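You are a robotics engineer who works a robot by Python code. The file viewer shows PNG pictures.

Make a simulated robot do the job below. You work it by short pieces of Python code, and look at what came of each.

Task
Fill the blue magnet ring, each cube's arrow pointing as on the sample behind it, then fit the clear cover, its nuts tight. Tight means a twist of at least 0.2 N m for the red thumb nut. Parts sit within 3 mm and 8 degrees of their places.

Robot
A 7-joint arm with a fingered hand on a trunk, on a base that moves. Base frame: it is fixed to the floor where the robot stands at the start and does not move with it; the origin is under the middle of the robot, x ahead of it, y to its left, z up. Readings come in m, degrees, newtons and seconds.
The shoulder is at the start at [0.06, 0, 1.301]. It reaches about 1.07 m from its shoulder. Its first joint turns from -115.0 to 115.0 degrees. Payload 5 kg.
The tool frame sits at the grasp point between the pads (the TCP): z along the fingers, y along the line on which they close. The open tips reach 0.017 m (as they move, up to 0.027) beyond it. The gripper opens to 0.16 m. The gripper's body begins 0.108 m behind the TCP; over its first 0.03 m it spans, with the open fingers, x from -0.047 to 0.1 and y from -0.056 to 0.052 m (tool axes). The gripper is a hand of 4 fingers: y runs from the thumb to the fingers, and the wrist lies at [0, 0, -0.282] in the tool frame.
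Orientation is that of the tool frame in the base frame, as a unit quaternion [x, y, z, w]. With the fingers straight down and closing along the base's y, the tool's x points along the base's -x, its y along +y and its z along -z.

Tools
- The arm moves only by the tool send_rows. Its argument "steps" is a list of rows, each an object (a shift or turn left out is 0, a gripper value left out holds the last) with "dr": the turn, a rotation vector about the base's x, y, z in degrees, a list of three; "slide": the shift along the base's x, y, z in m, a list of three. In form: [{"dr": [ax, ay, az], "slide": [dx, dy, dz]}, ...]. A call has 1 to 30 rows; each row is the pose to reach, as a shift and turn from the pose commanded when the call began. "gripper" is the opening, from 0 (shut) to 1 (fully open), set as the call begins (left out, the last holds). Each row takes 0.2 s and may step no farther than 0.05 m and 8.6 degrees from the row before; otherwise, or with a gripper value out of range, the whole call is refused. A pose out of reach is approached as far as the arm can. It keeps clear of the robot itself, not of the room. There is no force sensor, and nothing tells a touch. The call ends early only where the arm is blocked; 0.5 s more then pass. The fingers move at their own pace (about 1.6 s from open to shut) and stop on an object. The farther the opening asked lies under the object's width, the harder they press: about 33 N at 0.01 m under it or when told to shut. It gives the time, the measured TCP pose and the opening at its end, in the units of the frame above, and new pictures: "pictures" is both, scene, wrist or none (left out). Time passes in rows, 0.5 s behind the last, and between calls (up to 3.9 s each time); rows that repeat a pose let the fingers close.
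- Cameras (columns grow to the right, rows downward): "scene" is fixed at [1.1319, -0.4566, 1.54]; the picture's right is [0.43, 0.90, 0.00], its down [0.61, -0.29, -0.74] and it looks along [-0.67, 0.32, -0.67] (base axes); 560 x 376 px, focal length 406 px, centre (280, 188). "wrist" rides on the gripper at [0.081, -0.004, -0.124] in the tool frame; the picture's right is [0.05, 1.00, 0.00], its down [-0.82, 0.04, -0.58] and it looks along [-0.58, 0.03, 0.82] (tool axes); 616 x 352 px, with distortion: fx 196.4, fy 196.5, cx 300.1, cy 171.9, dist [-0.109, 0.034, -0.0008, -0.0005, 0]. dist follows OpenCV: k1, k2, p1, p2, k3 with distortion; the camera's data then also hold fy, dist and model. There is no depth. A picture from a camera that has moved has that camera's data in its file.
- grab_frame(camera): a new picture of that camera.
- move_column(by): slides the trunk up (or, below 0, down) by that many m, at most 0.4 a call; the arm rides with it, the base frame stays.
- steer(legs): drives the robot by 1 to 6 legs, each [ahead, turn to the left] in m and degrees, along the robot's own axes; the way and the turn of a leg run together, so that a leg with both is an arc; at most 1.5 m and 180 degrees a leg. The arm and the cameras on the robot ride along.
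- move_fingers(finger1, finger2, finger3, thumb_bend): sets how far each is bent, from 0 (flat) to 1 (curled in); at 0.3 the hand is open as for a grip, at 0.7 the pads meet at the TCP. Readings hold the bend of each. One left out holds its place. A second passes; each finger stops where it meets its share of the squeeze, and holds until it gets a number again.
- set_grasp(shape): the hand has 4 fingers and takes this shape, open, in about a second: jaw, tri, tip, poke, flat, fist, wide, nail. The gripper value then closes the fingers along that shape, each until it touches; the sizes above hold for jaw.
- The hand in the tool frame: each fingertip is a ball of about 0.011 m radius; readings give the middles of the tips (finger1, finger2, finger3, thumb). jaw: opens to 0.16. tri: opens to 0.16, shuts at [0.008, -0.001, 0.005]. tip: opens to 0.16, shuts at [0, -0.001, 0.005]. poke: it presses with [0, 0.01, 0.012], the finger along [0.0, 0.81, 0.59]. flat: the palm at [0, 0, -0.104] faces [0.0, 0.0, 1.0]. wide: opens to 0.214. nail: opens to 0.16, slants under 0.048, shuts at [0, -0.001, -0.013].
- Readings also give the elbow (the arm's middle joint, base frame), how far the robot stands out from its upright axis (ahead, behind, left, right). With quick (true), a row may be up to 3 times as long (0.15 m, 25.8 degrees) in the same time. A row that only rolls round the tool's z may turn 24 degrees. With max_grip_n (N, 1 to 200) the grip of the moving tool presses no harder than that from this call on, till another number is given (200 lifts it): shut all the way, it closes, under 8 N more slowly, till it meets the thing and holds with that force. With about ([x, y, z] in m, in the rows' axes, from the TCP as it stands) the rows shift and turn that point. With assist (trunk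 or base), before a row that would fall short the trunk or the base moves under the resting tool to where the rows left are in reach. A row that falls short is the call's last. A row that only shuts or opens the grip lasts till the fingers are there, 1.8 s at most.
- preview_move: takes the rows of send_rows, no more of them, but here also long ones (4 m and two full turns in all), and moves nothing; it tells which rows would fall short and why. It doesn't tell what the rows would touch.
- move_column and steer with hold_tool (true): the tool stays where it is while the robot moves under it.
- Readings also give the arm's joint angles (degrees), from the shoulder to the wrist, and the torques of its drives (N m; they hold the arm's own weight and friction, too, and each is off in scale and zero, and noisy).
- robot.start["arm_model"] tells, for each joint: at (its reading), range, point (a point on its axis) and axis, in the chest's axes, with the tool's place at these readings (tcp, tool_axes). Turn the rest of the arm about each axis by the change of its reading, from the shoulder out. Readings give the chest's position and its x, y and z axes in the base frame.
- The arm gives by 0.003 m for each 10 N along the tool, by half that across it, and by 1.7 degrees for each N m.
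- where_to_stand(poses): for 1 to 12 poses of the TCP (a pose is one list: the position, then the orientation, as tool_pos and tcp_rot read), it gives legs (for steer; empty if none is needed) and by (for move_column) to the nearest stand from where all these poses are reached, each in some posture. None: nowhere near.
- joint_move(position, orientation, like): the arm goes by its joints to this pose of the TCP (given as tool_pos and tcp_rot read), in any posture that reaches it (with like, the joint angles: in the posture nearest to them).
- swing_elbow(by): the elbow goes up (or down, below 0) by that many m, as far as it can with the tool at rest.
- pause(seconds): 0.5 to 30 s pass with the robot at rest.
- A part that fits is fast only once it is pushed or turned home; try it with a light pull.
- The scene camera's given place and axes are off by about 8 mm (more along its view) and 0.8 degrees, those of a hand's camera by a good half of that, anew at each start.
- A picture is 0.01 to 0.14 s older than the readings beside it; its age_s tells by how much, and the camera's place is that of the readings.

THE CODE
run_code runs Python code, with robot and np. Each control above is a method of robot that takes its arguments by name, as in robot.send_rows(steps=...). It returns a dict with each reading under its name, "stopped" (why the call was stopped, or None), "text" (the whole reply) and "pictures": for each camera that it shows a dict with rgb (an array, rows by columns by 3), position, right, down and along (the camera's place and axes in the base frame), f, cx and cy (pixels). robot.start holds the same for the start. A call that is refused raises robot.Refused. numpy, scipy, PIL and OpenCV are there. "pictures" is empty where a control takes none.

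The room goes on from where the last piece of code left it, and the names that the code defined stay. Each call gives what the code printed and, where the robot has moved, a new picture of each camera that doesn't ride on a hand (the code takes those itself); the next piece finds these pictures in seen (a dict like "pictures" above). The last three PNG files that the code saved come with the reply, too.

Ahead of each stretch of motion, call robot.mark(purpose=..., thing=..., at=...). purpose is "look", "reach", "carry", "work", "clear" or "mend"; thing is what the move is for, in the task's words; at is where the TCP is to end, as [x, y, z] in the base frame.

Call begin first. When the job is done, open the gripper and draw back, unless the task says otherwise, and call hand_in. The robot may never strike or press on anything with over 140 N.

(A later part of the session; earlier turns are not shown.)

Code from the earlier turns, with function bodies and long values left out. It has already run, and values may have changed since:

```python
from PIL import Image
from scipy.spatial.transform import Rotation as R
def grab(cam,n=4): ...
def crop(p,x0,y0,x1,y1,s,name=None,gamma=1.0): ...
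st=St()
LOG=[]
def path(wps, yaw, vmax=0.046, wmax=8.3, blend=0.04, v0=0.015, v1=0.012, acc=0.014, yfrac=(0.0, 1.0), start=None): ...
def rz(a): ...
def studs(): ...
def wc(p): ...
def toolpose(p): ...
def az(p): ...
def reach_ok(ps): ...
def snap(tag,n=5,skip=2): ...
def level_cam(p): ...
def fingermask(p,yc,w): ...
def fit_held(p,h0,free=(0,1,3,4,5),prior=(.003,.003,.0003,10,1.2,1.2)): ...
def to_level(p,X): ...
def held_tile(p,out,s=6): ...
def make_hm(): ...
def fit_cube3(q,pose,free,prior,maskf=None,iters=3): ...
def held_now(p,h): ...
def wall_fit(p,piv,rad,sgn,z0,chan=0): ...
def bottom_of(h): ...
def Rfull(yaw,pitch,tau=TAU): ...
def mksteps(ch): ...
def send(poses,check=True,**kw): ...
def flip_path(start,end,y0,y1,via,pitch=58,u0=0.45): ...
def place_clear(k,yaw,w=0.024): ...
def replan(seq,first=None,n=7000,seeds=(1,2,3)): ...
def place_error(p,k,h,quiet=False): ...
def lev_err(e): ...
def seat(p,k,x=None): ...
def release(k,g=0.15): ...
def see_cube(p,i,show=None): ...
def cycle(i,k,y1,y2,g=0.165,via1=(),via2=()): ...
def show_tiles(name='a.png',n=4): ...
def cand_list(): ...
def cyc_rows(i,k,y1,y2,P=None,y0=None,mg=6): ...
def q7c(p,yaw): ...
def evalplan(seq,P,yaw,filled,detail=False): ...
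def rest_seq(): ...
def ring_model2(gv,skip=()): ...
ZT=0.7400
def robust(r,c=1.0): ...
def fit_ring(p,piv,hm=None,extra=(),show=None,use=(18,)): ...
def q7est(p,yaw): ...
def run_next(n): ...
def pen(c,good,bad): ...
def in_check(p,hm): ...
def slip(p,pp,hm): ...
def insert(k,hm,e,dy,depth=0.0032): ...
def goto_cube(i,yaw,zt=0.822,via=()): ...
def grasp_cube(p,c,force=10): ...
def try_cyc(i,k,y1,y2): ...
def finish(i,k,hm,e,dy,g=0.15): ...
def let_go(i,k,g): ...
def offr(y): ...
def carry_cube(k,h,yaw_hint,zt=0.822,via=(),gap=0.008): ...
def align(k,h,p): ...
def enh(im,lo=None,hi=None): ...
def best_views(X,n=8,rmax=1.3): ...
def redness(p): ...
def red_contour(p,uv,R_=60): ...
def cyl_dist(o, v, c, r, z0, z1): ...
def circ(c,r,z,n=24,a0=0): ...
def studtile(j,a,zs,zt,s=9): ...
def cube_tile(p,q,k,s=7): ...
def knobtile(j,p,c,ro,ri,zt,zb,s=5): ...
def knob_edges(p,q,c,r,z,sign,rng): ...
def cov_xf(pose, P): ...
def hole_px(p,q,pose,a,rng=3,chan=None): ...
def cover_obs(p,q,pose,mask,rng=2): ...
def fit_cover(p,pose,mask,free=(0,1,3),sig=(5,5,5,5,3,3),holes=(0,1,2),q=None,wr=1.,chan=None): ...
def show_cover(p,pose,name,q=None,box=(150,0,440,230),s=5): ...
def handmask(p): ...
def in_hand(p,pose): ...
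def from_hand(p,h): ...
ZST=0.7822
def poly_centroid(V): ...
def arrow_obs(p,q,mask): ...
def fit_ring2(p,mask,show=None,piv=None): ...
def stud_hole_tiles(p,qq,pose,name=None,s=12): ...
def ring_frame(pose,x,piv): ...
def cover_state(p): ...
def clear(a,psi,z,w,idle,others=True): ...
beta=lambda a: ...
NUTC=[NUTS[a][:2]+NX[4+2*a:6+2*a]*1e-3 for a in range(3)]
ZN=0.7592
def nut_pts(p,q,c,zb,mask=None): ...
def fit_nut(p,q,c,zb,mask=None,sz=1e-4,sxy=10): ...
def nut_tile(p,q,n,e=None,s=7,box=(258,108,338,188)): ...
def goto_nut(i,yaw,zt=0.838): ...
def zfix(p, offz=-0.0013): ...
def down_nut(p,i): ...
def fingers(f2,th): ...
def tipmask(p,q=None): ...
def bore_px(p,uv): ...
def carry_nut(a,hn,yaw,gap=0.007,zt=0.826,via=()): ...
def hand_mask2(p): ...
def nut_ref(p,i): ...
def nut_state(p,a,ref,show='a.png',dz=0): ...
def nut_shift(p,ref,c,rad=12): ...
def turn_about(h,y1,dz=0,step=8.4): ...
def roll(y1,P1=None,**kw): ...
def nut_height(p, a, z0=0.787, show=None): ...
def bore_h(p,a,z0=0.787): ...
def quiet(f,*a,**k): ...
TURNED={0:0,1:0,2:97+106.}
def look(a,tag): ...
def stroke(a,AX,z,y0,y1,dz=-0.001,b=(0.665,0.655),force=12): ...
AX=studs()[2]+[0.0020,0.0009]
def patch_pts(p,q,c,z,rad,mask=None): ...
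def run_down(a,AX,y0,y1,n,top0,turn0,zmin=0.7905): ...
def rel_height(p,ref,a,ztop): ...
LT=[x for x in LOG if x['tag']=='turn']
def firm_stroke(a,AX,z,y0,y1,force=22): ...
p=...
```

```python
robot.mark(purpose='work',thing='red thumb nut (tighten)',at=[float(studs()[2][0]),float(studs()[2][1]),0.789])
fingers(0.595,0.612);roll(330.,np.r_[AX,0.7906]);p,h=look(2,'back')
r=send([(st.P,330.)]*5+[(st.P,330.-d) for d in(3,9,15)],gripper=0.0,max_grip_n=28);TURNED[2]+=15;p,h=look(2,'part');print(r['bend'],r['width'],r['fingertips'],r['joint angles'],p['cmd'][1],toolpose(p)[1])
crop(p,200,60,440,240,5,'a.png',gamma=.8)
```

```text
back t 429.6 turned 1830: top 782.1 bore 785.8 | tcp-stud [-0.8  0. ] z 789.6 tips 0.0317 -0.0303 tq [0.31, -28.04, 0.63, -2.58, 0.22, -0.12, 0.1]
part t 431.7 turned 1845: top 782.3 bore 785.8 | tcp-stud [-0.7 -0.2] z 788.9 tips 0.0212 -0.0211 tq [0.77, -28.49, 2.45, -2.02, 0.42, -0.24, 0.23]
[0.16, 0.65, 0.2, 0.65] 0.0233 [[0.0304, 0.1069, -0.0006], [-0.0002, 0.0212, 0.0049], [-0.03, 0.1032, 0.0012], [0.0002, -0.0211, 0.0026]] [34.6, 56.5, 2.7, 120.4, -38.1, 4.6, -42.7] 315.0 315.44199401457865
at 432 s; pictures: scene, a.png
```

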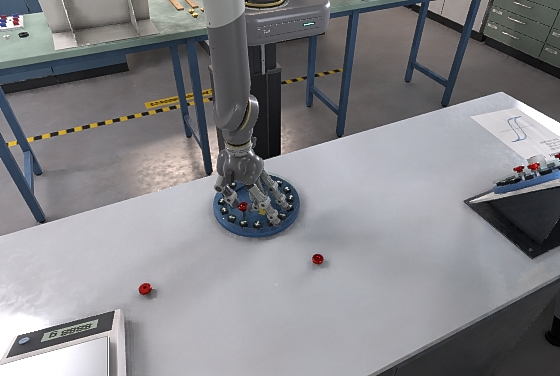

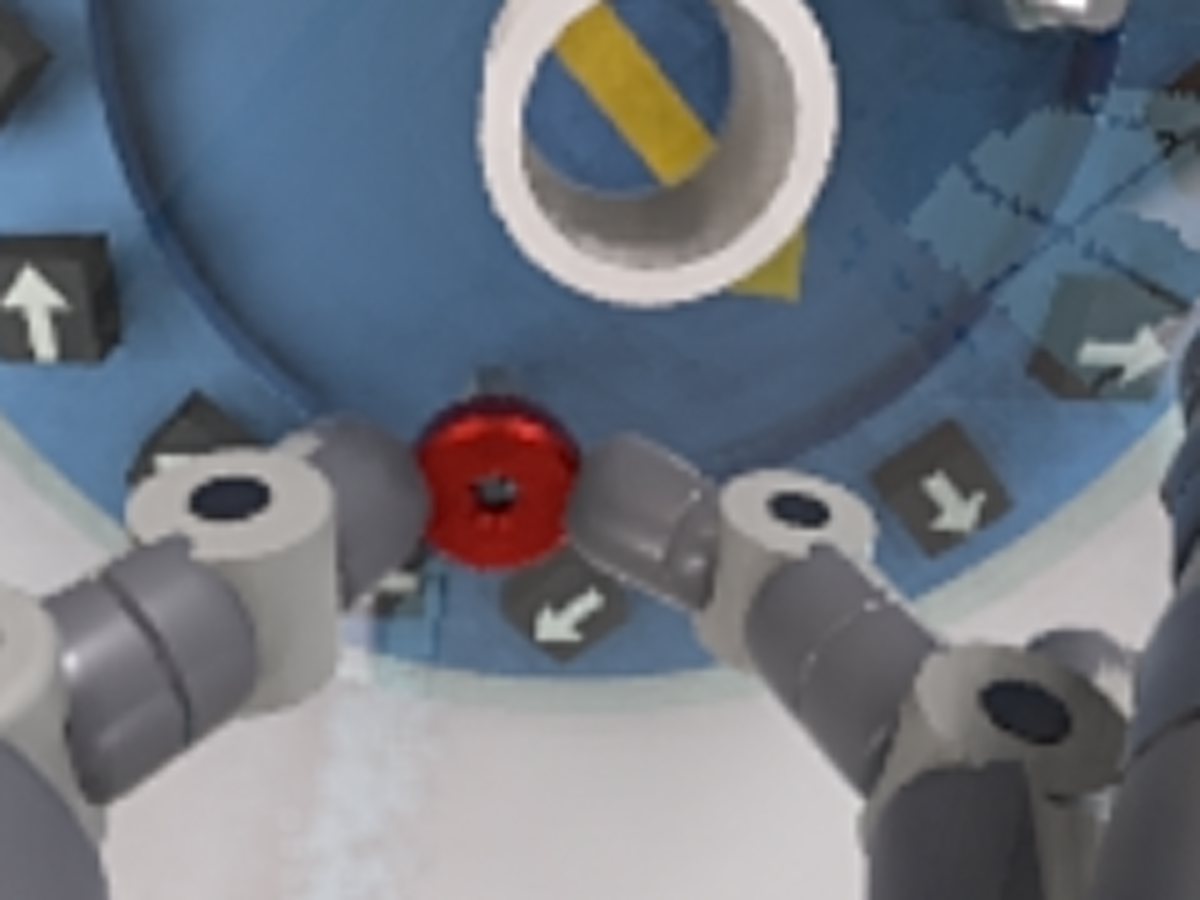

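```python
def nudge(a,d):
    y0=st.yaw;r=send([(st.P,y0-d*f) for f in(0.2,0.6,1.0)]);TURNED[a]+=d;p,h=look(a,'part');print('  ',r['bend'],r['width'],r['fingertips'][1],r['fingertips'][3],'yaw lag %.2f'%(toolpose(p)[1]-st.yaw));return p
p=nudge(2,20);crop(p,200,60,440,240,5,'a.png',gamma=.8)
```

```text
part t 432.8 turned 1865: top 784.1 bore 786.7 | tcp-stud [ 0.7 -3.3] z 788.9 tips 0.0195 -0.0211 tq [-1.86, -26.53, 4.69, 0.94, 0.57, 0.33, 0.26]
   [0.26, 0.66, 0.27, 0.65] 0.0231 [-0.0006, 0.0195, 0.0052] [0.0002, -0.0211, 0.0026] yaw lag 0.27
at 433 s; pictures: scene, a.png
```

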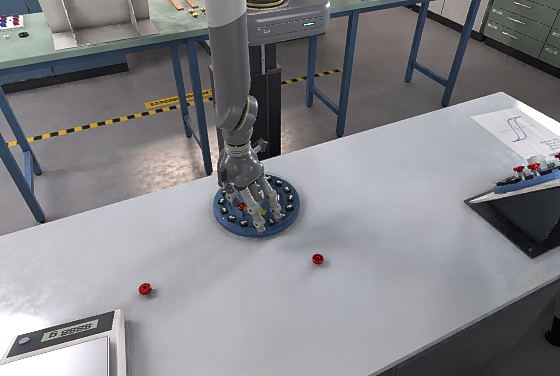

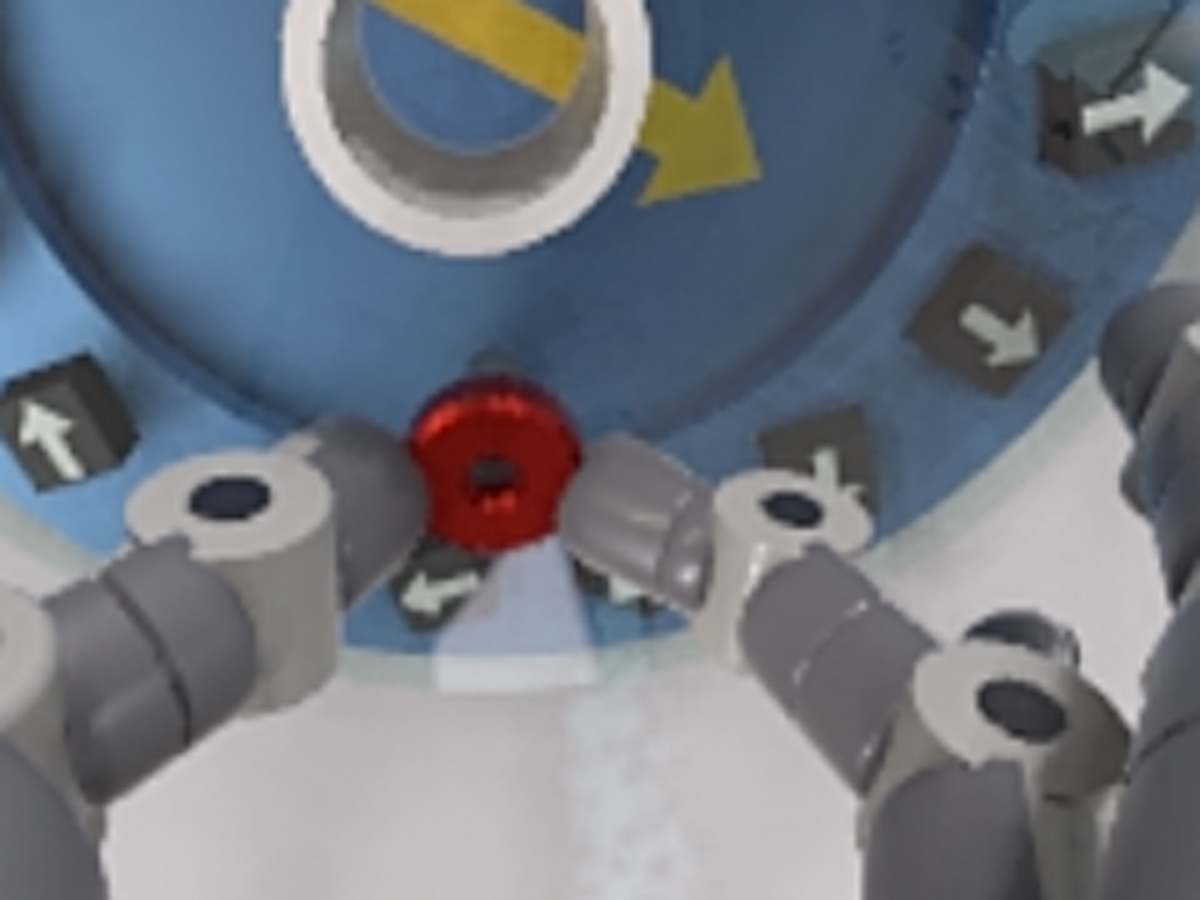

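```python
for p in LOG[-7:]:
    print(p['tag'],p['cmd'][1],end=' ');x,q=fit_ring2(p,hand_mask2(p),piv=np.r_[studs()[2],ZST]);print('    read-cmd',np.round((np.array(p['read']['tool_pos'])-p['cmd'][0])*1e3,1),'cam-cmd',np.round((toolpose(p)[0]-p['cmd'][0])*1e3,1),p['read']['joint torques'])
S=grab('scene',8);crop(S,205,160,305,245,12,'a.png',gamma=0.7)
```

```text
back 352.0   ring [ 0.32 -0.57  1.29  0.01 -0.04 -0.  ] sd [0.22 0.25 0.25 0.12 0.15 0.13] arrows 5 rms 0.26 rim 33
    read-cmd [-0.8 -0.8 -0.3] cam-cmd [-2.5 -2.6  0.2] [0.64, -27.83, 0.75, -2.33, 0.24, -0.15, -0.02]
turn 250.0   ring [ 1.36 -1.14  1.44  0.15 -0.07 -0.08] sd [0.27 0.22 0.26 0.11 0.13 0.16] arrows 4 rms 0.32 rim 36
    read-cmd [-1.3 -0.2 -0.5] cam-cmd [-0.9 -1.7 -0.6] [1.28, -32.07, 0.2, -5.08, 0.31, -0.88, 0.13]
back 352.0   ring [ 1.76  1.52  1.61  0.02  0.01 -0.01] sd [0.23 0.25 0.25 0.12 0.15 0.13] arrows 5 rms 0.29 rim 32
    read-cmd [-0.7  0.1 -0.4] cam-cmd [-1.2  0.2  0.3] [0.85, -28.21, 0.69, -2.76, 0.25, -0.16, 0.08]
turn 250.0   ring [ 1.48 -0.4   0.54  0.11 -0.   -0.1 ] sd [0.27 0.22 0.27 0.11 0.13 0.16] arrows 4 rms 0.35 rim 32
    read-cmd [-0.4 -1.6 -1.5] cam-cmd [-1.1 -2.1 -1.6] [0.52, -30.0, 1.57, -4.19, 0.35, -0.63, 0.18]
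back 330.0   ring [ 1.93 -1.84  0.78  0.03  0.03  0.03] sd [0.26 0.46 0.26 0.25 0.17 0.18] arrows 2 rms 0.23 rim 30
    read-cmd [-0.2  0.6 -1. ] cam-cmd [-0.8 -2.7 -0.3] [0.31, -28.04, 0.63, -2.58, 0.22, -0.12, 0.1]
part 315.0   ring [1.34 0.55 1.16 0.02 0.07 0.04] sd [0.28 0.48 0.24 0.25 0.18 0.18] arrows 2 rms 0.24 rim 33
    read-cmd [-0.1 -0.6  0.1] cam-cmd [-1.3 -0.6 -0.6] [0.77, -28.49, 2.45, -2.02, 0.42, -0.24, 0.23]
part 295.0   ring [ 1.27 -0.01  1.04  0.17 -0.04  0.04] sd [0.32 0.28 0.18 0.13 0.15 0.17] arrows 3 rms 0.33 rim 33
    read-cmd [ 1.8 -4.3 -2.5] cam-cmd [ 0.  -4.2 -0.6] [-1.86, -26.53, 4.69, 0.94, 0.57, 0.33, 0.26]
at 433 s; pictures: a.png
```

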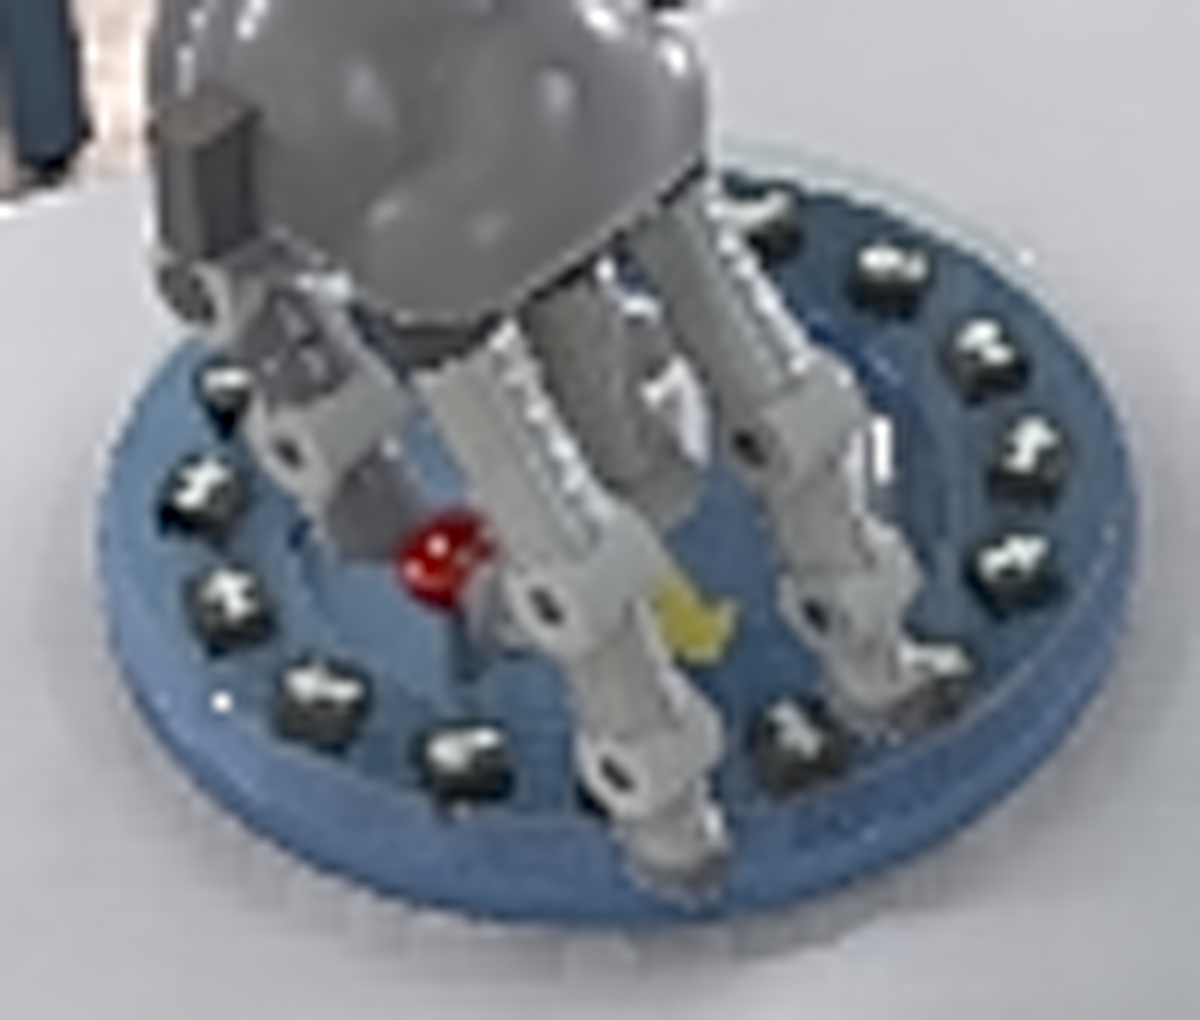

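```python
AM=robot.start['arm_model'];print(AM if len(str(AM))<2500 else str(AM)[:2500])
```

```text
{'at': [73.05, 30.42, -17.07, 117.61, 5.22, 39.48, 159.09], 'range': [[-112.0, 112.0], [-18.0, 155.0], [-147.0, 147.0], [2.0, 147.0], [-164.0, 164.0], [-164.0, 164.0], [-172.0, 172.0]], 'point': [[0.06, 0.0001, -0.0999], [0.06, 0.0001, 0.0001], [0.0771, -0.0561, 0.1002], [0.1155, -0.2218, 0.3146], [0.1068, -0.324, 0.2317], [0.079, -0.471, 0.0102], [0.0789, -0.4711, -0.0598]], 'axis': [[0.0, -0.0001, -1.0], [0.9565, 0.2916, 0.0], [0.1476, -0.4842, 0.8624], [0.9882, 0.0365, -0.1487], [-0.1043, -0.5502, -0.8285], [0.8088, -0.3094, -0.5001], [-0.0001, -0.0007, -1.0]], 'slides': [False, False, False, False, False, False, False], 'tcp': [0.0789, -0.4712, -0.2715], 'tool_axes': [[-1.0, -0.0001, 0.0001], [-0.0001, 1.0, -0.0007], [-0.0001, -0.0007, -1.0]]}
at 433 s; pictures: none, as the robot has not moved
```

```python
def jac(qd):
    pts=np.array(AM['point'],float);ax=np.array(AM['axis'],float);tcp=np.array(AM['tcp'],float)
    for i in range(7):
        M=R.from_rotvec(ax[i]/np.linalg.norm(ax[i])*(qd[i]-AM['at'][i]),degrees=True).as_matrix()
        pts[i+1:]=(pts[i+1:]-pts[i])@M.T+pts[i];ax[i+1:]=ax[i+1:]@M.T;tcp=M@(tcp-pts[i])+pts[i]
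    return np.c_[np.cross(ax,tcp-pts),ax],tcp
free=[p for p in LOG if p['tag']=='back'];T0=np.mean([p['read']['joint torques'] for p in free],0);print(T0,np.std([p['read']['joint torques'] for p in free],0))
def wrench(r,yaw,T0=T0):
    J,tcp=jac(r['joint angles']);sd=np.array([.7,1,.7,.5,.1,.2,.045]);d=np.array(r['joint torques'])-T0
    w=np.linalg.lstsq(np.r_[J/sd[:,None],np.diag([1/20,1/20,1/20,1/.15,1/.15,1/1.])],np.r_[d/sd,np.zeros(6)],rcond=None)[0]
    return np.r_[rz(-yaw)@w[:2],w[2],-w[5]]   # force the hand exerts (ahead, finger side, up), clockwise twist
for p in LOG[-12:]: print(p['tag'],p['cmd'][1],np.round(wrench(p['read'],p['cmd'][1]),2),p['read']['joint torques'][4:])
```

```text
[  1.2344 -27.9767   0.7867  -2.4211   0.2139  -0.0567   0.0511] [0.581  0.668  0.52   0.2258 0.0802 0.0853 0.0478]
turn 250.0 [-2.74  2.4   4.53 -0.01] [0.28, -0.5, 0.04]
back 352.0 [ 0.17  0.29  0.46 -0.02] [0.23, -0.15, 0.03]
turn 250.0 [-0.59  3.59  3.78 -0.08] [0.17, -0.96, -0.03]
back 352.0 [ 0.29  0.11 -0.43  0.03] [0.2, -0.06, 0.09]
turn 250.0 [0.38 2.21 3.92 0.  ] [0.13, -0.64, 0.07]
back 352.0 [ 0.04  0.47 -0.17 -0.06] [0.24, -0.15, -0.02]
turn 250.0 [1.24 3.32 5.71 0.08] [0.31, -0.88, 0.13]
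back 352.0 [ 0.56 -0.   -0.08  0.03] [0.25, -0.16, 0.08]
turn 250.0 [-0.98  2.75  1.92  0.13] [0.35, -0.63, 0.18]
back 330.0 [ 0.26  0.44 -0.18  0.04] [0.22, -0.12, 0.1]
part 315.0 [-1.16  2.28  1.99  0.18] [0.42, -0.24, 0.23]
part 295.0 [-7.98  3.19  2.3   0.21] [0.57, 0.33, 0.26]
at 433 s; pictures: none, as the robot has not moved
```

```python
for it in range(3):
    r=robot.pause(seconds=0.5);st.last=r;print(r['time'],r['joint torques'],np.round(wrench(r,st.yaw),2),np.round((np.array(r['tool_pos'])-st.P)*1e3,1),r['width'],r['fingertips'][1],r['fingertips'][3])
p,h=look(2,'hold');Image.fromarray(np.hstack([crop(LOG[-2],260,120,340,190,11,gamma=.7),crop(p,260,120,340,190,11,gamma=.7)])).save('a.png')
```

```text
433.3 [-1.48, -26.13, 4.48, 0.84, 0.55, 0.46, 0.17] [-7.64  2.6   1.7   0.13] [ 1.8 -4.4 -2.5] 0.0231 [-0.0006, 0.0195, 0.0052] [0.0002, -0.0211, 0.0026]
433.8 [-1.56, -26.08, 4.65, 0.69, 0.59, 0.46, 0.28] [-7.61  2.94  1.38  0.23] [ 1.8 -4.3 -2.5] 0.0231 [-0.0006, 0.0195, 0.0052] [0.0002, -0.0211, 0.0026]
434.3 [-1.4, -25.87, 4.82, 1.07, 0.47, 0.52, 0.21] [-8.    2.61  1.42  0.15] [ 1.8 -4.3 -2.5] 0.0231 [-0.0006, 0.0195, 0.0052] [0.0002, -0.0211, 0.0026]
hold t 434.3 turned 1865: top 784.1 bore 786.6 | tcp-stud [ 0.8 -3.4] z 788.9 tips 0.0195 -0.0211 tq [-1.4, -25.87, 4.82, 1.07, 0.47, 0.52, 0.21]
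at 434 s; pictures: scene, a.png
```

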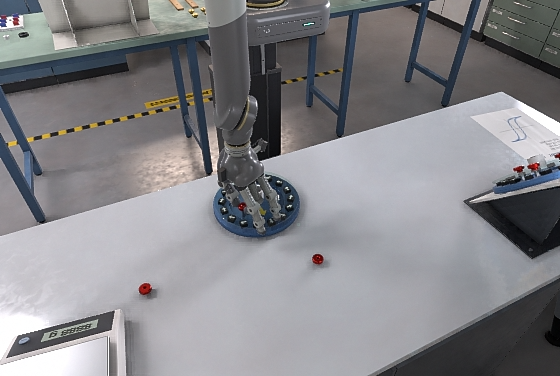

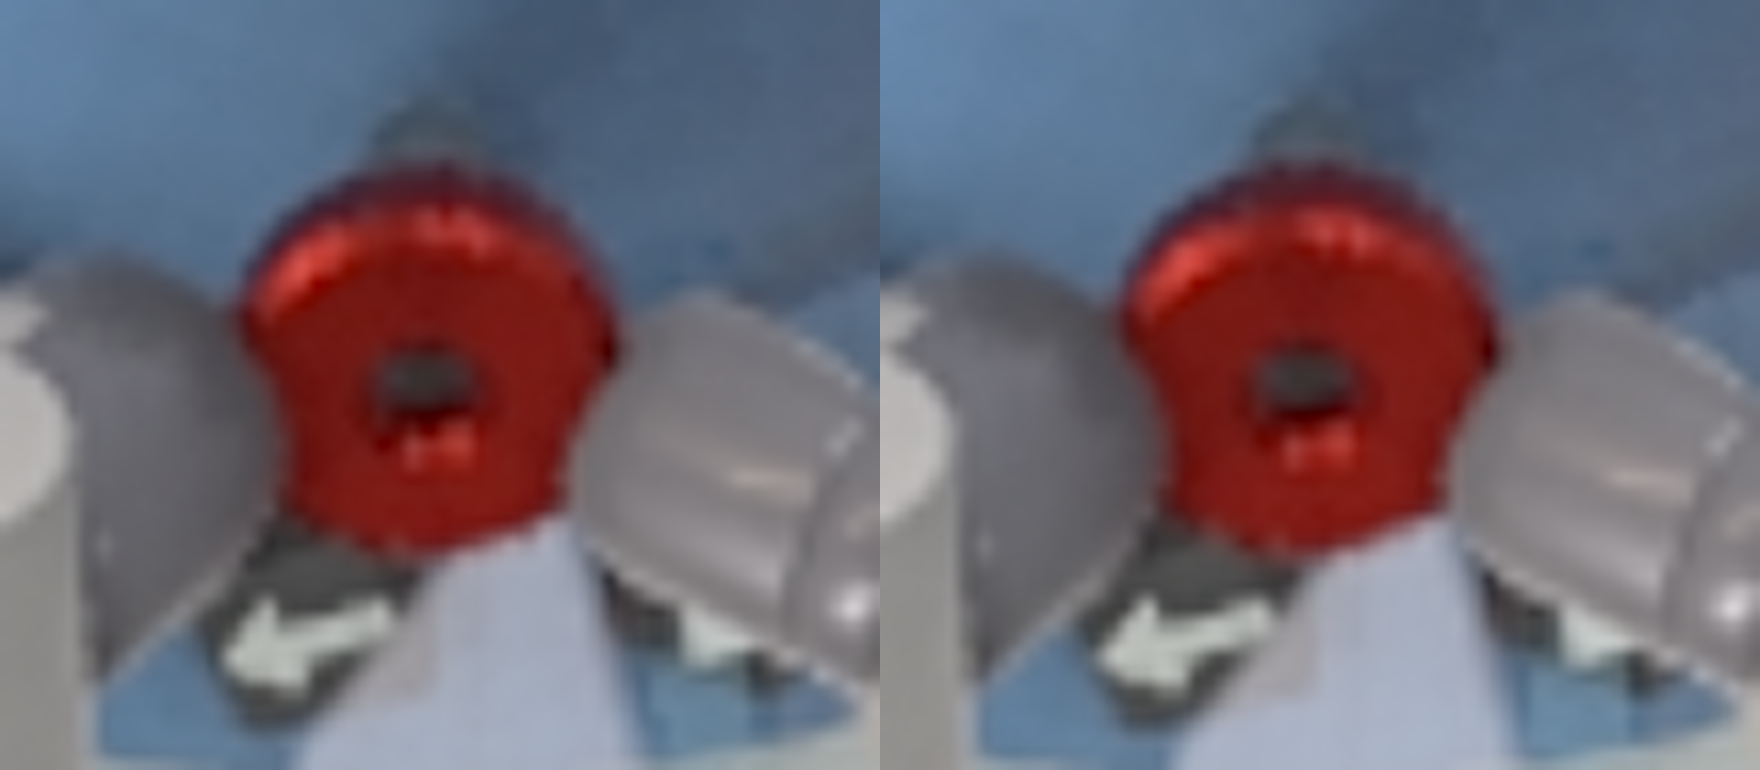

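```python
fingers(0.595,0.612);roll(322.,np.r_[AX,0.7904]);p,h=look(2,'back')
r=send([(st.P,st.yaw)],check=False,gripper=0.0,max_grip_n=200);print(r['time'],r['width'],r['bend'],r['fingertips'][1],r['fingertips'][3],np.round(wrench(r,st.yaw),2))
pa=snap('shut',5,2)
r=robot.move_fingers(finger1=0.0,finger3=0.0,thumb_bend=0.685);st.last=r;print(r['time'],r['bend'],r['fingertips'][1],r['fingertips'][3],np.round(wrench(r,st.yaw),2))
p,h=look(2,'hard');Image.fromarray(np.hstack([crop(pa,240,110,360,200,7,gamma=.7),crop(p,240,110,360,200,7,gamma=.7)])).save('a.png')
```

```text
back t 436.6 turned 1865: top 782.2 bore 785.7 | tcp-stud [-0.4  0.5] z 789.5 tips 0.0329 -0.0306 tq [0.57, -28.66, 0.36, -2.25, 0.26, -0.15, 0.03]
437.2 0.0306 [0.01, 0.62, 0.01, 0.63] [-0.0008, 0.0264, 0.0057] [0.0, -0.0247, 0.0036] [-0.2   0.82  1.07  0.03]
438.4 [0.0, 0.63, 0.0, 0.68] [-0.0006, 0.025, 0.0086] [0.0003, -0.0199, 0.0064] [-1.14  5.97 -5.47  0.02]
hard t 438.4 turned 1865: top 782.6 bore 786.3 | tcp-stud [-2.1 -2. ] z 791.8 tips 0.025 -0.0199 tq [-1.58, -25.38, 4.28, -1.71, 0.36, -0.86, 0.07]
at 438 s; pictures: scene, a.png
```

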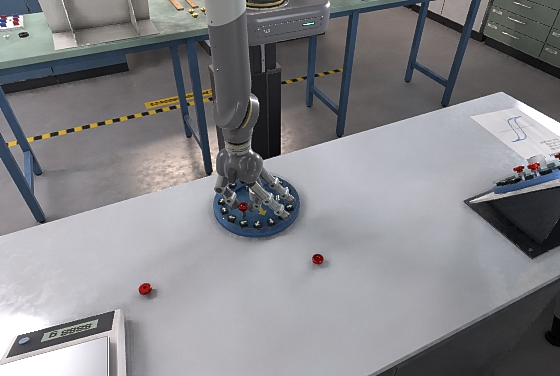

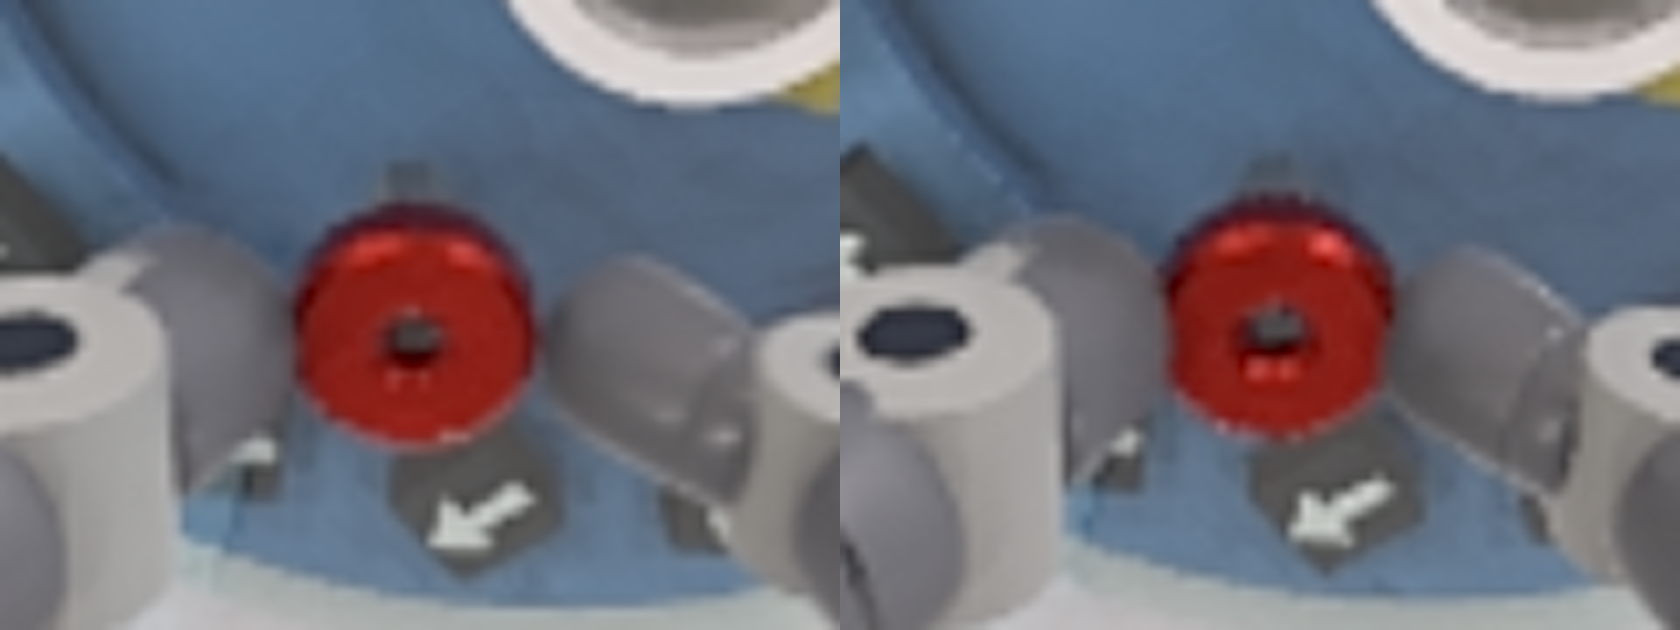

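```python
r=send([(st.P,st.yaw)]*8,check=False,gripper=0.0,max_grip_n=200);print(r['time'],r['width'],r['bend'],r['fingertips'][1],r['fingertips'][3],np.round(wrench(r,st.yaw),2))
p,h=look(2,'hard');crop(p,240,110,360,200,9,'a.png',gamma=.7)
```

```text
440.5 0.0139 [0.25, 0.63, 0.23, 0.68] [-0.0005, 0.0237, 0.0065] [-0.0005, -0.018, 0.005] [-1.08  7.1  -3.52 -0.12]
hard t 440.5 turned 1865: top 782.5 bore 786.3 | tcp-stud [-2.5 -2.6] z 790.7 tips 0.0237 -0.018 tq [-1.76, -26.22, 5.42, -1.9, 0.19, -1.12, -0.06]
at 440 s; pictures: scene, a.png
```

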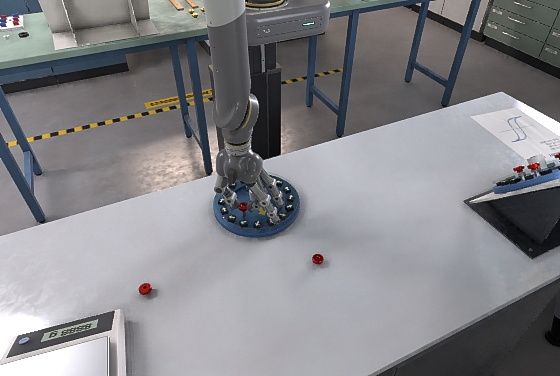

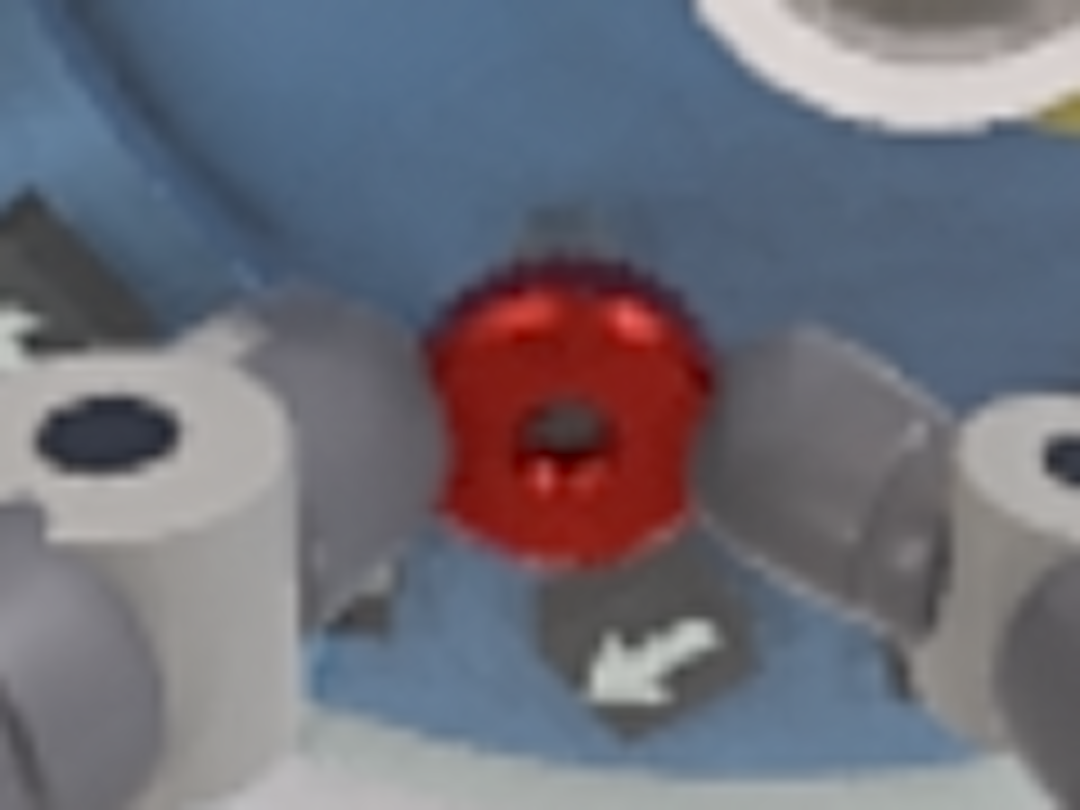

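```python
def twist(a,d,h,shift=(0,0,0),n=3):
    y0,P0_=st.yaw,st.P.copy();ps=[]
    for f in np.linspace(0,1,n+1)[1:]:
        y=y0-d*f;g=min(1,f*2);ps.append((P0_+np.r_[(rz(y0)-rz(y))@np.array(h)+rz(y)@np.array(shift[:2])*g,shift[2]*g],y))
    r=send(ps);TURNED[a]+=d;p,hh=look(a,'part');y=st.yaw
    print('  ',r['width'],r['fingertips'][1],r['fingertips'][3],'wrench',np.round(wrench(r,y),2),'nut in hand',np.round(rz(-y)@(studs()[a]-p['Pr'][:2])*1e3,1),'lag %.2f'%(toolpose(p)[1]-y));crop(p,240,110,360,200,9,'a.png',gamma=.7);return p
p=twist(2,12,(0,0.003),(0,-0.0028,-0.0008),n=4)
```

```text
part t 441.6 turned 1877: top 782.7 bore 785.9 | tcp-stud [-3.  -2.6] z 790.3 tips 0.0237 -0.0179 tq [0.87, -24.9, 2.26, -1.12, 0.73, 0.03, 0.38]
   0.0143 [-0.0005, 0.0237, 0.0065] [0.0006, -0.0179, 0.0048] wrench [-2.15  2.08 -5.68  0.35] nut in hand [-0.1  4. ] lag 1.00
at 442 s; pictures: scene, a.png
```

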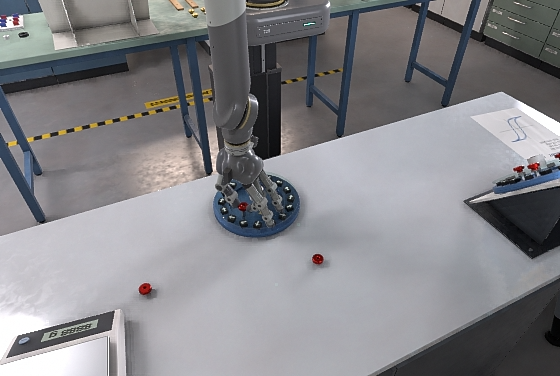

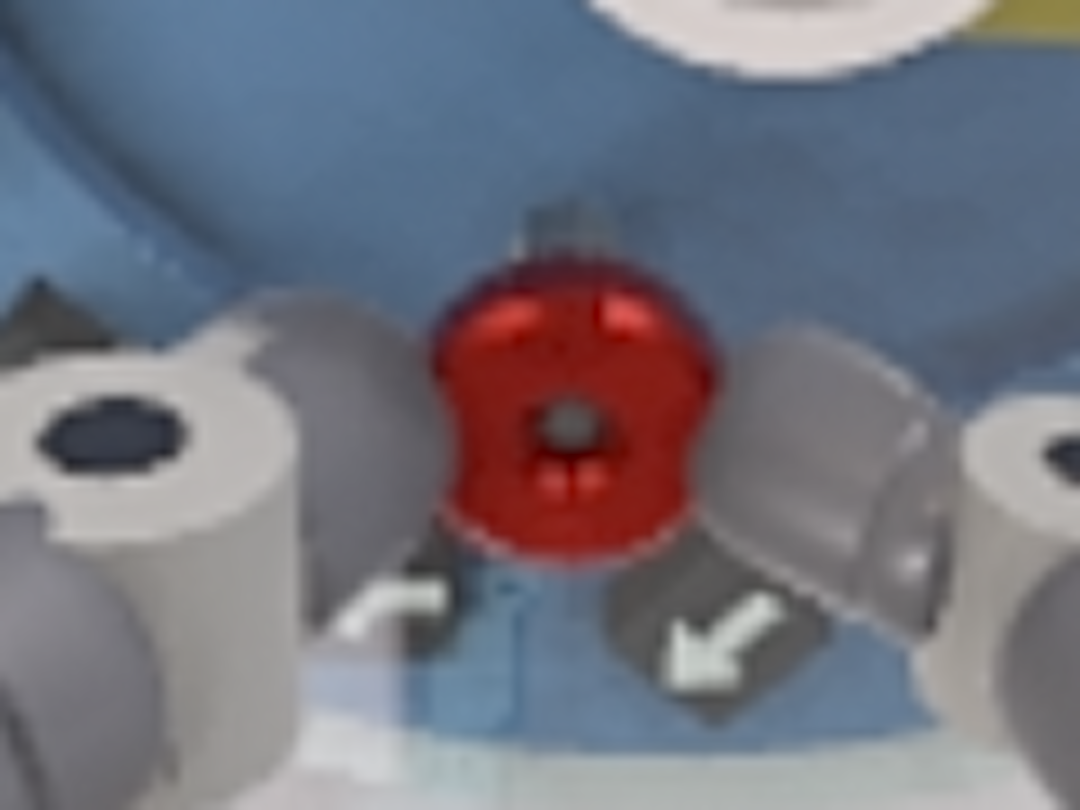

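```python
p=twist(2,5,(0,0.0006),(0,0,-0.0003),n=2);fit_ring2(p,hand_mask2(p),piv=np.r_[studs()[2],ZST]);
```

```text
part t 442.2 turned 1882: top 783.1 bore 785.8 | tcp-stud [-3.4 -2.8] z 790.4 tips 0.0237 -0.0179 tq [0.57, -24.76, 2.21, -1.24, 0.81, 0.12, 0.51]
   0.0143 [-0.0005, 0.0237, 0.0065] [0.0006, -0.0179, 0.0048] wrench [-2.28  2.12 -6.08  0.47] nut in hand [-0.3  4.4] lag 1.09
  ring [ 2.42  0.64  1.09 -0.1   0.02  0.01] sd [0.3  0.51 0.23 0.25 0.17 0.18] arrows 2 rms 0.14 rim 32
at 442 s; pictures: scene, a.png
```

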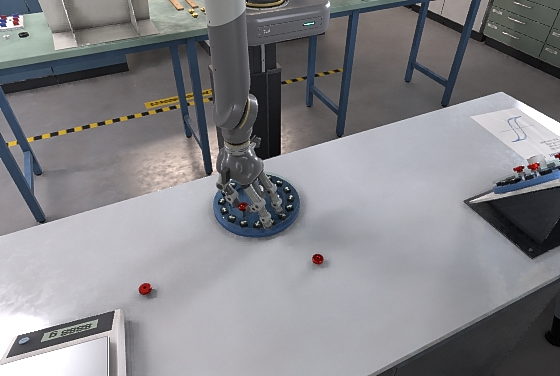

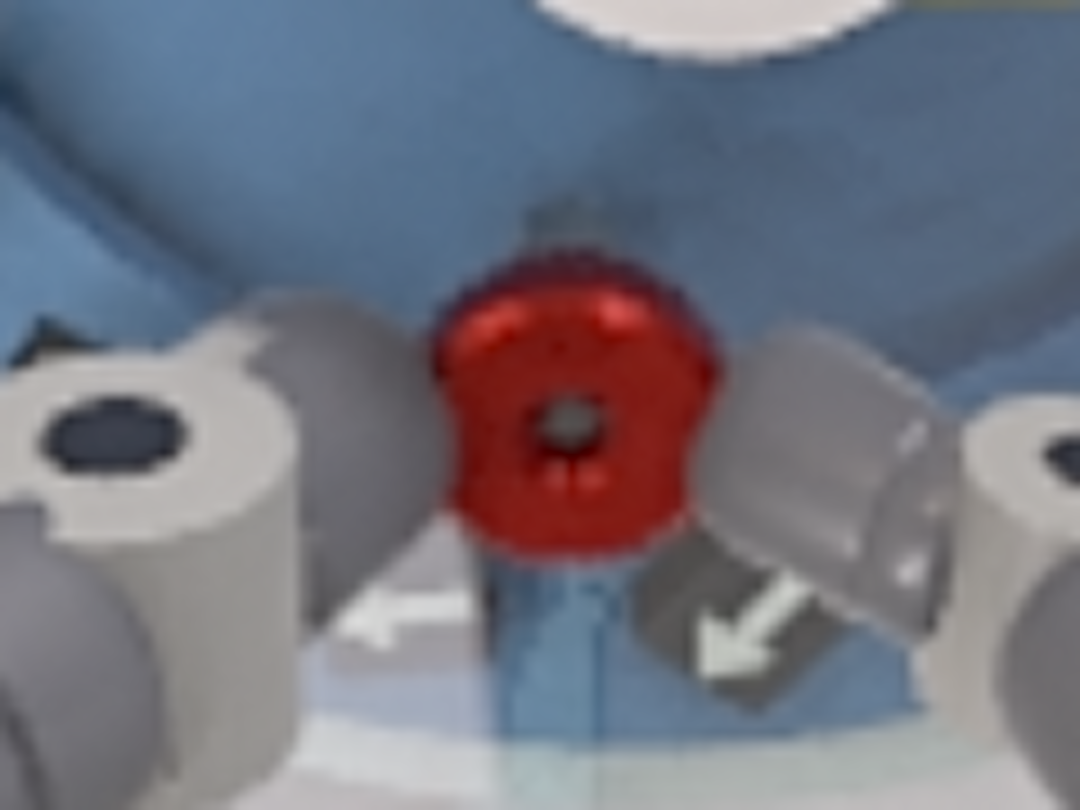

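```python
def goto_nut(i,yaw,zt=0.838,g=0.26):
    hp=np.r_[NUTC[i]+[0.0008,0.001],ZN+0.023];robot.mark(purpose='reach',thing='red thumb nut',at=[float(hp[0]),float(hp[1]),ZN])
    d=hp[:2]-st.P[:2];d/=np.linalg.norm(d)
    ps=path([np.r_[st.P[:2],zt],np.r_[hp[:2]-d*0.01,zt-0.015],hp],yaw,blend=0.022,yfrac=(0.16,0.92),v0=0.008,v1=0.008,acc=0.011,wmax=8.0)
    r=send(ps);print('nut',i,'t',r['time'],'q',r['joint angles'],r['bend']);p=snap('hovn%d'%i,5,3);q=wc(p)
    n,rms,e=fit_nut(p,q,NUTC[i],ZT);print('  seen',n,'off map',np.round((n[:2]-NUTC[i])*1e3,1),'rms %.2f'%rms,len(e),'tcp-cmd',np.round((toolpose(p)[0]-st.P)*1e3,1),np.round((np.array(r['tool_pos'])-st.P)*1e3,1))
    Image.fromarray(nut_tile(p,q,n,e)).save('a.png');return p,n
a_=lambda xy,z:np.r_[xy[:2],z]
plan=[(a_(st.P,0.838),305),(a_(NUTC[0],0.82),291),(a_(NUTC[0],0.76),291),(a_(NUTC[0],0.82),285),(a_(studs()[1],0.826),204),(a_(studs()[1],0.79),204),(a_(studs()[1],0.79),131),(a_(studs()[1],0.79),233),(a_(studs()[1],0.79),180),
      (a_(studs()[1],0.838),178),(a_(NUTC[2],0.82),130),(a_(NUTC[2],0.76),130),(a_(studs()[0],0.826),84),(a_(studs()[0],0.79),84),(a_(studs()[0],0.79),11),(a_(studs()[0],0.79),113)]
print(robot.preview_move(steps=mksteps(plan))['text'][:300])
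robot.mark(purpose='clear',thing='red thumb nut',at=[float(v) for v in st.P+[0,0,0.045]])
r=send([(st.P,st.yaw)],check=False,gripper=0.26);st.g=0.26;print(r['width'],r['fingertips']);p,h=look(2,'done');crop(p,180,40,440,240,5,'b.png',gamma=.8)
```

```text
every row is in reach
fingertips at the last pose, as now bent (base frame): [[0.324, -0.179, 0.784], [0.378, -0.123, 0.782], [0.301, -0.123, 0.785], [0.417, -0.107, 0.784]]
0.0389 [[0.0303, 0.1229, -0.015], [0.0002, 0.0287, 0.0064], [-0.0297, 0.1239, -0.014], [-0.0001, -0.0304, 0.0039]]
done t 444.5 turned 1882: top 783.3 bore 786.3 | tcp-stud [-3.7 -0.9] z 788.8 tips 0.0287 -0.0304 tq [0.93, -27.24, 1.32, -2.14, 0.13, -0.27, 0.01]
at 444 s; pictures: scene, b.png
```

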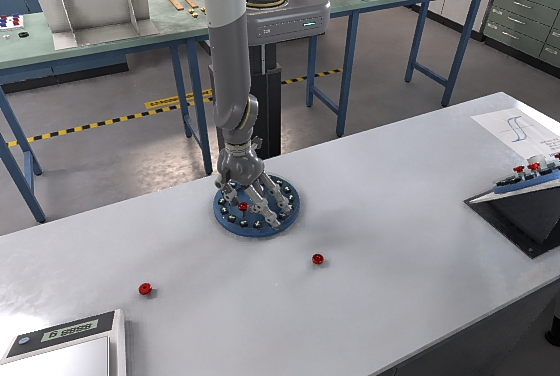

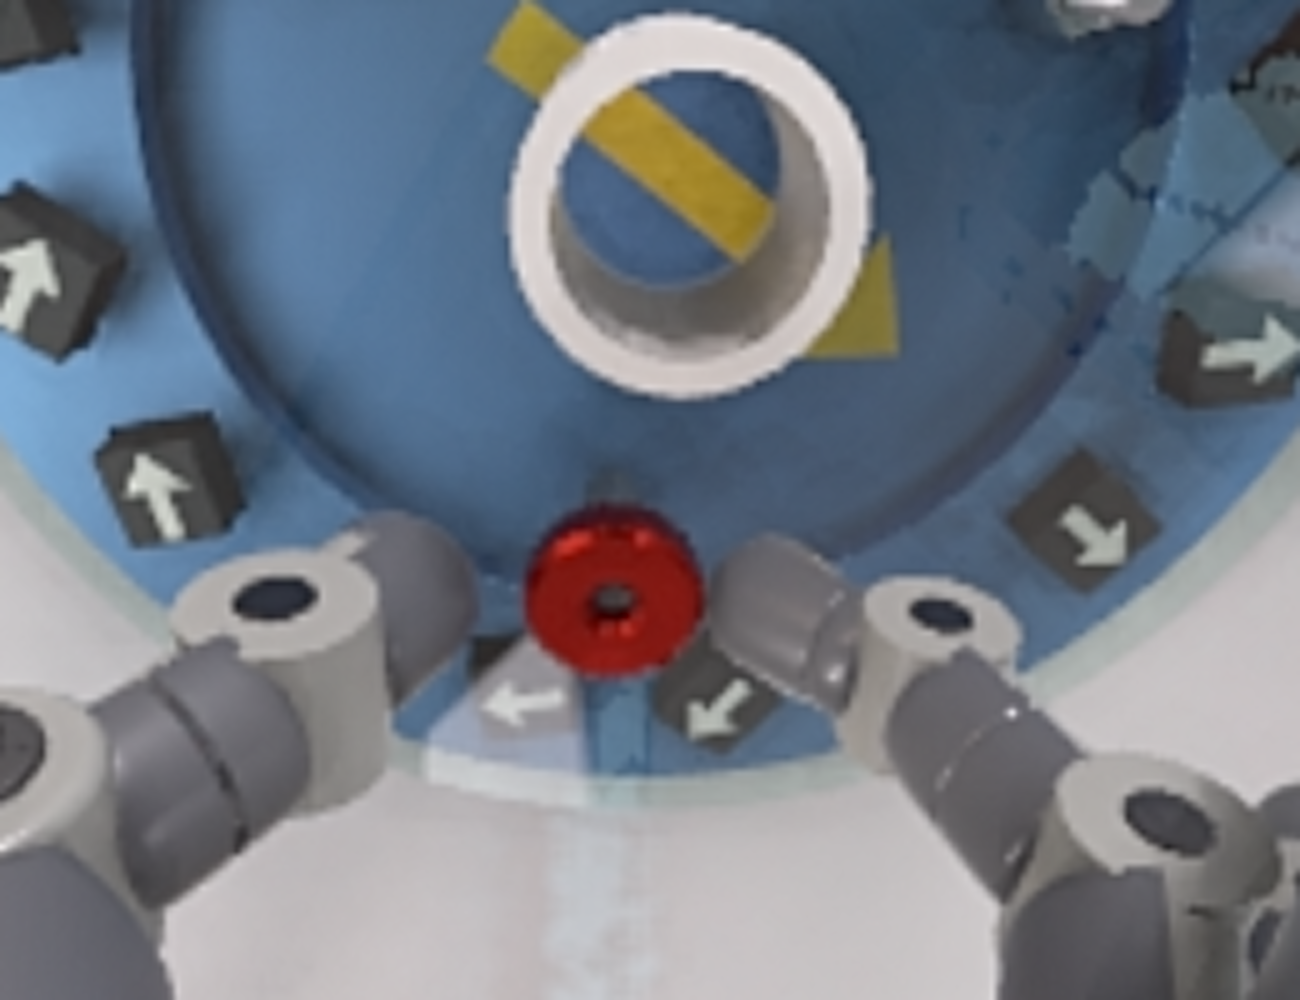

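```python
pn,n=goto_nut(0,291.)
assert np.linalg.norm(n[:2]-NUTC[0])<0.004
ZN=0.7590
pn1=down_nut(pn,0);print(pn['read']['joint torques'])
```

```text
nut 0 t 447.4 q [53.5, 79.0, 12.5, 58.2, -31.6, 51.8, -72.8] [0.02, 0.59, 0.02, 0.59]
  seen [ 0.5248 -0.5025  0.74  ] off map [-1.3  0. ] rms 0.26 91 tcp-cmd [-2.4 -1.4 -0.4] [ 0.4 -2.3 -1.1]
shift [  0.5313   0.8466 -22.0984]
  w 0.0354 tq [0.92, -38.73, 2.24, -9.67, 0.18, -0.06, 0.01] z 0.7589424783838494 0.7588667780691757 0.7596 nut rel [ 0.6  -0.57] rms 0.27 free z 0.7391902308478223 [[0.0306, 0.1248, -0.0153], [0.0003, 0.0298, 0.0058], [-0.0298, 0.1245, -0.0149], [-0.0008, -0.032, 0.0051]]
[1.2, -38.87, 3.09, -8.8, 0.21, -0.01, -0.02]
at 449 s; pictures: scene, a.png
```

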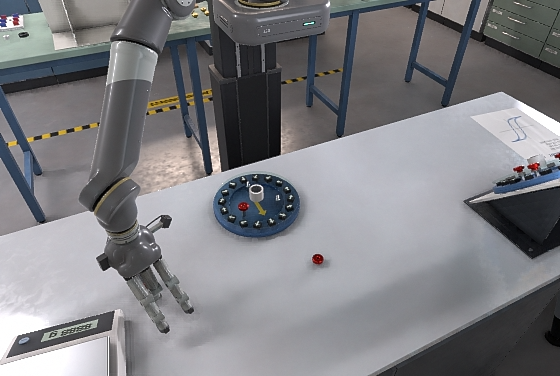

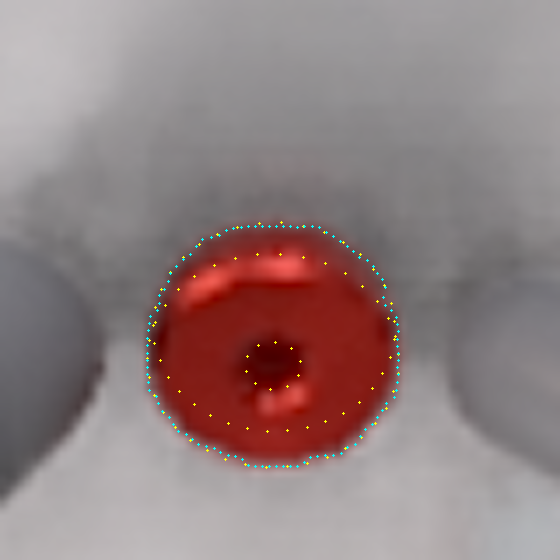

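```python
r=send([(st.P,st.yaw)],check=False,gripper=0.04,max_grip_n=10);st.g=0.04;print(r['time'],r['width'],r['bend'],r['fingertips'],r['joint torques'],r['tool_pos'])
pn2=snap('gripn0',6,3);ref=nut_ref(pn2,0);print(ref['h']*1e3,ref['rms'],ref['c'],zfix(pn2)[1][2])
Image.fromarray(np.hstack([crop(pn1,258,118,338,188,10,gamma=0.7),crop(pn2,258,118,338,188,10,gamma=0.7)])).save('a.png')
```

```text
449.9 0.0225 [0.11, 0.65, 0.12, 0.64] [[0.03, 0.1136, -0.0058], [-0.0002, 0.0219, 0.006], [-0.0295, 0.1131, -0.0063], [0.0002, -0.0228, 0.0036]] [1.37, -39.15, 3.06, -9.14, 0.25, -0.07, 0.0] [0.5275, -0.5014, 0.7593]
[  0.893   -0.1946 -18.7937] 0.27589205948278556 [296.8935 160.2881] 0.7587924706220792
at 450 s; pictures: scene, a.png
```

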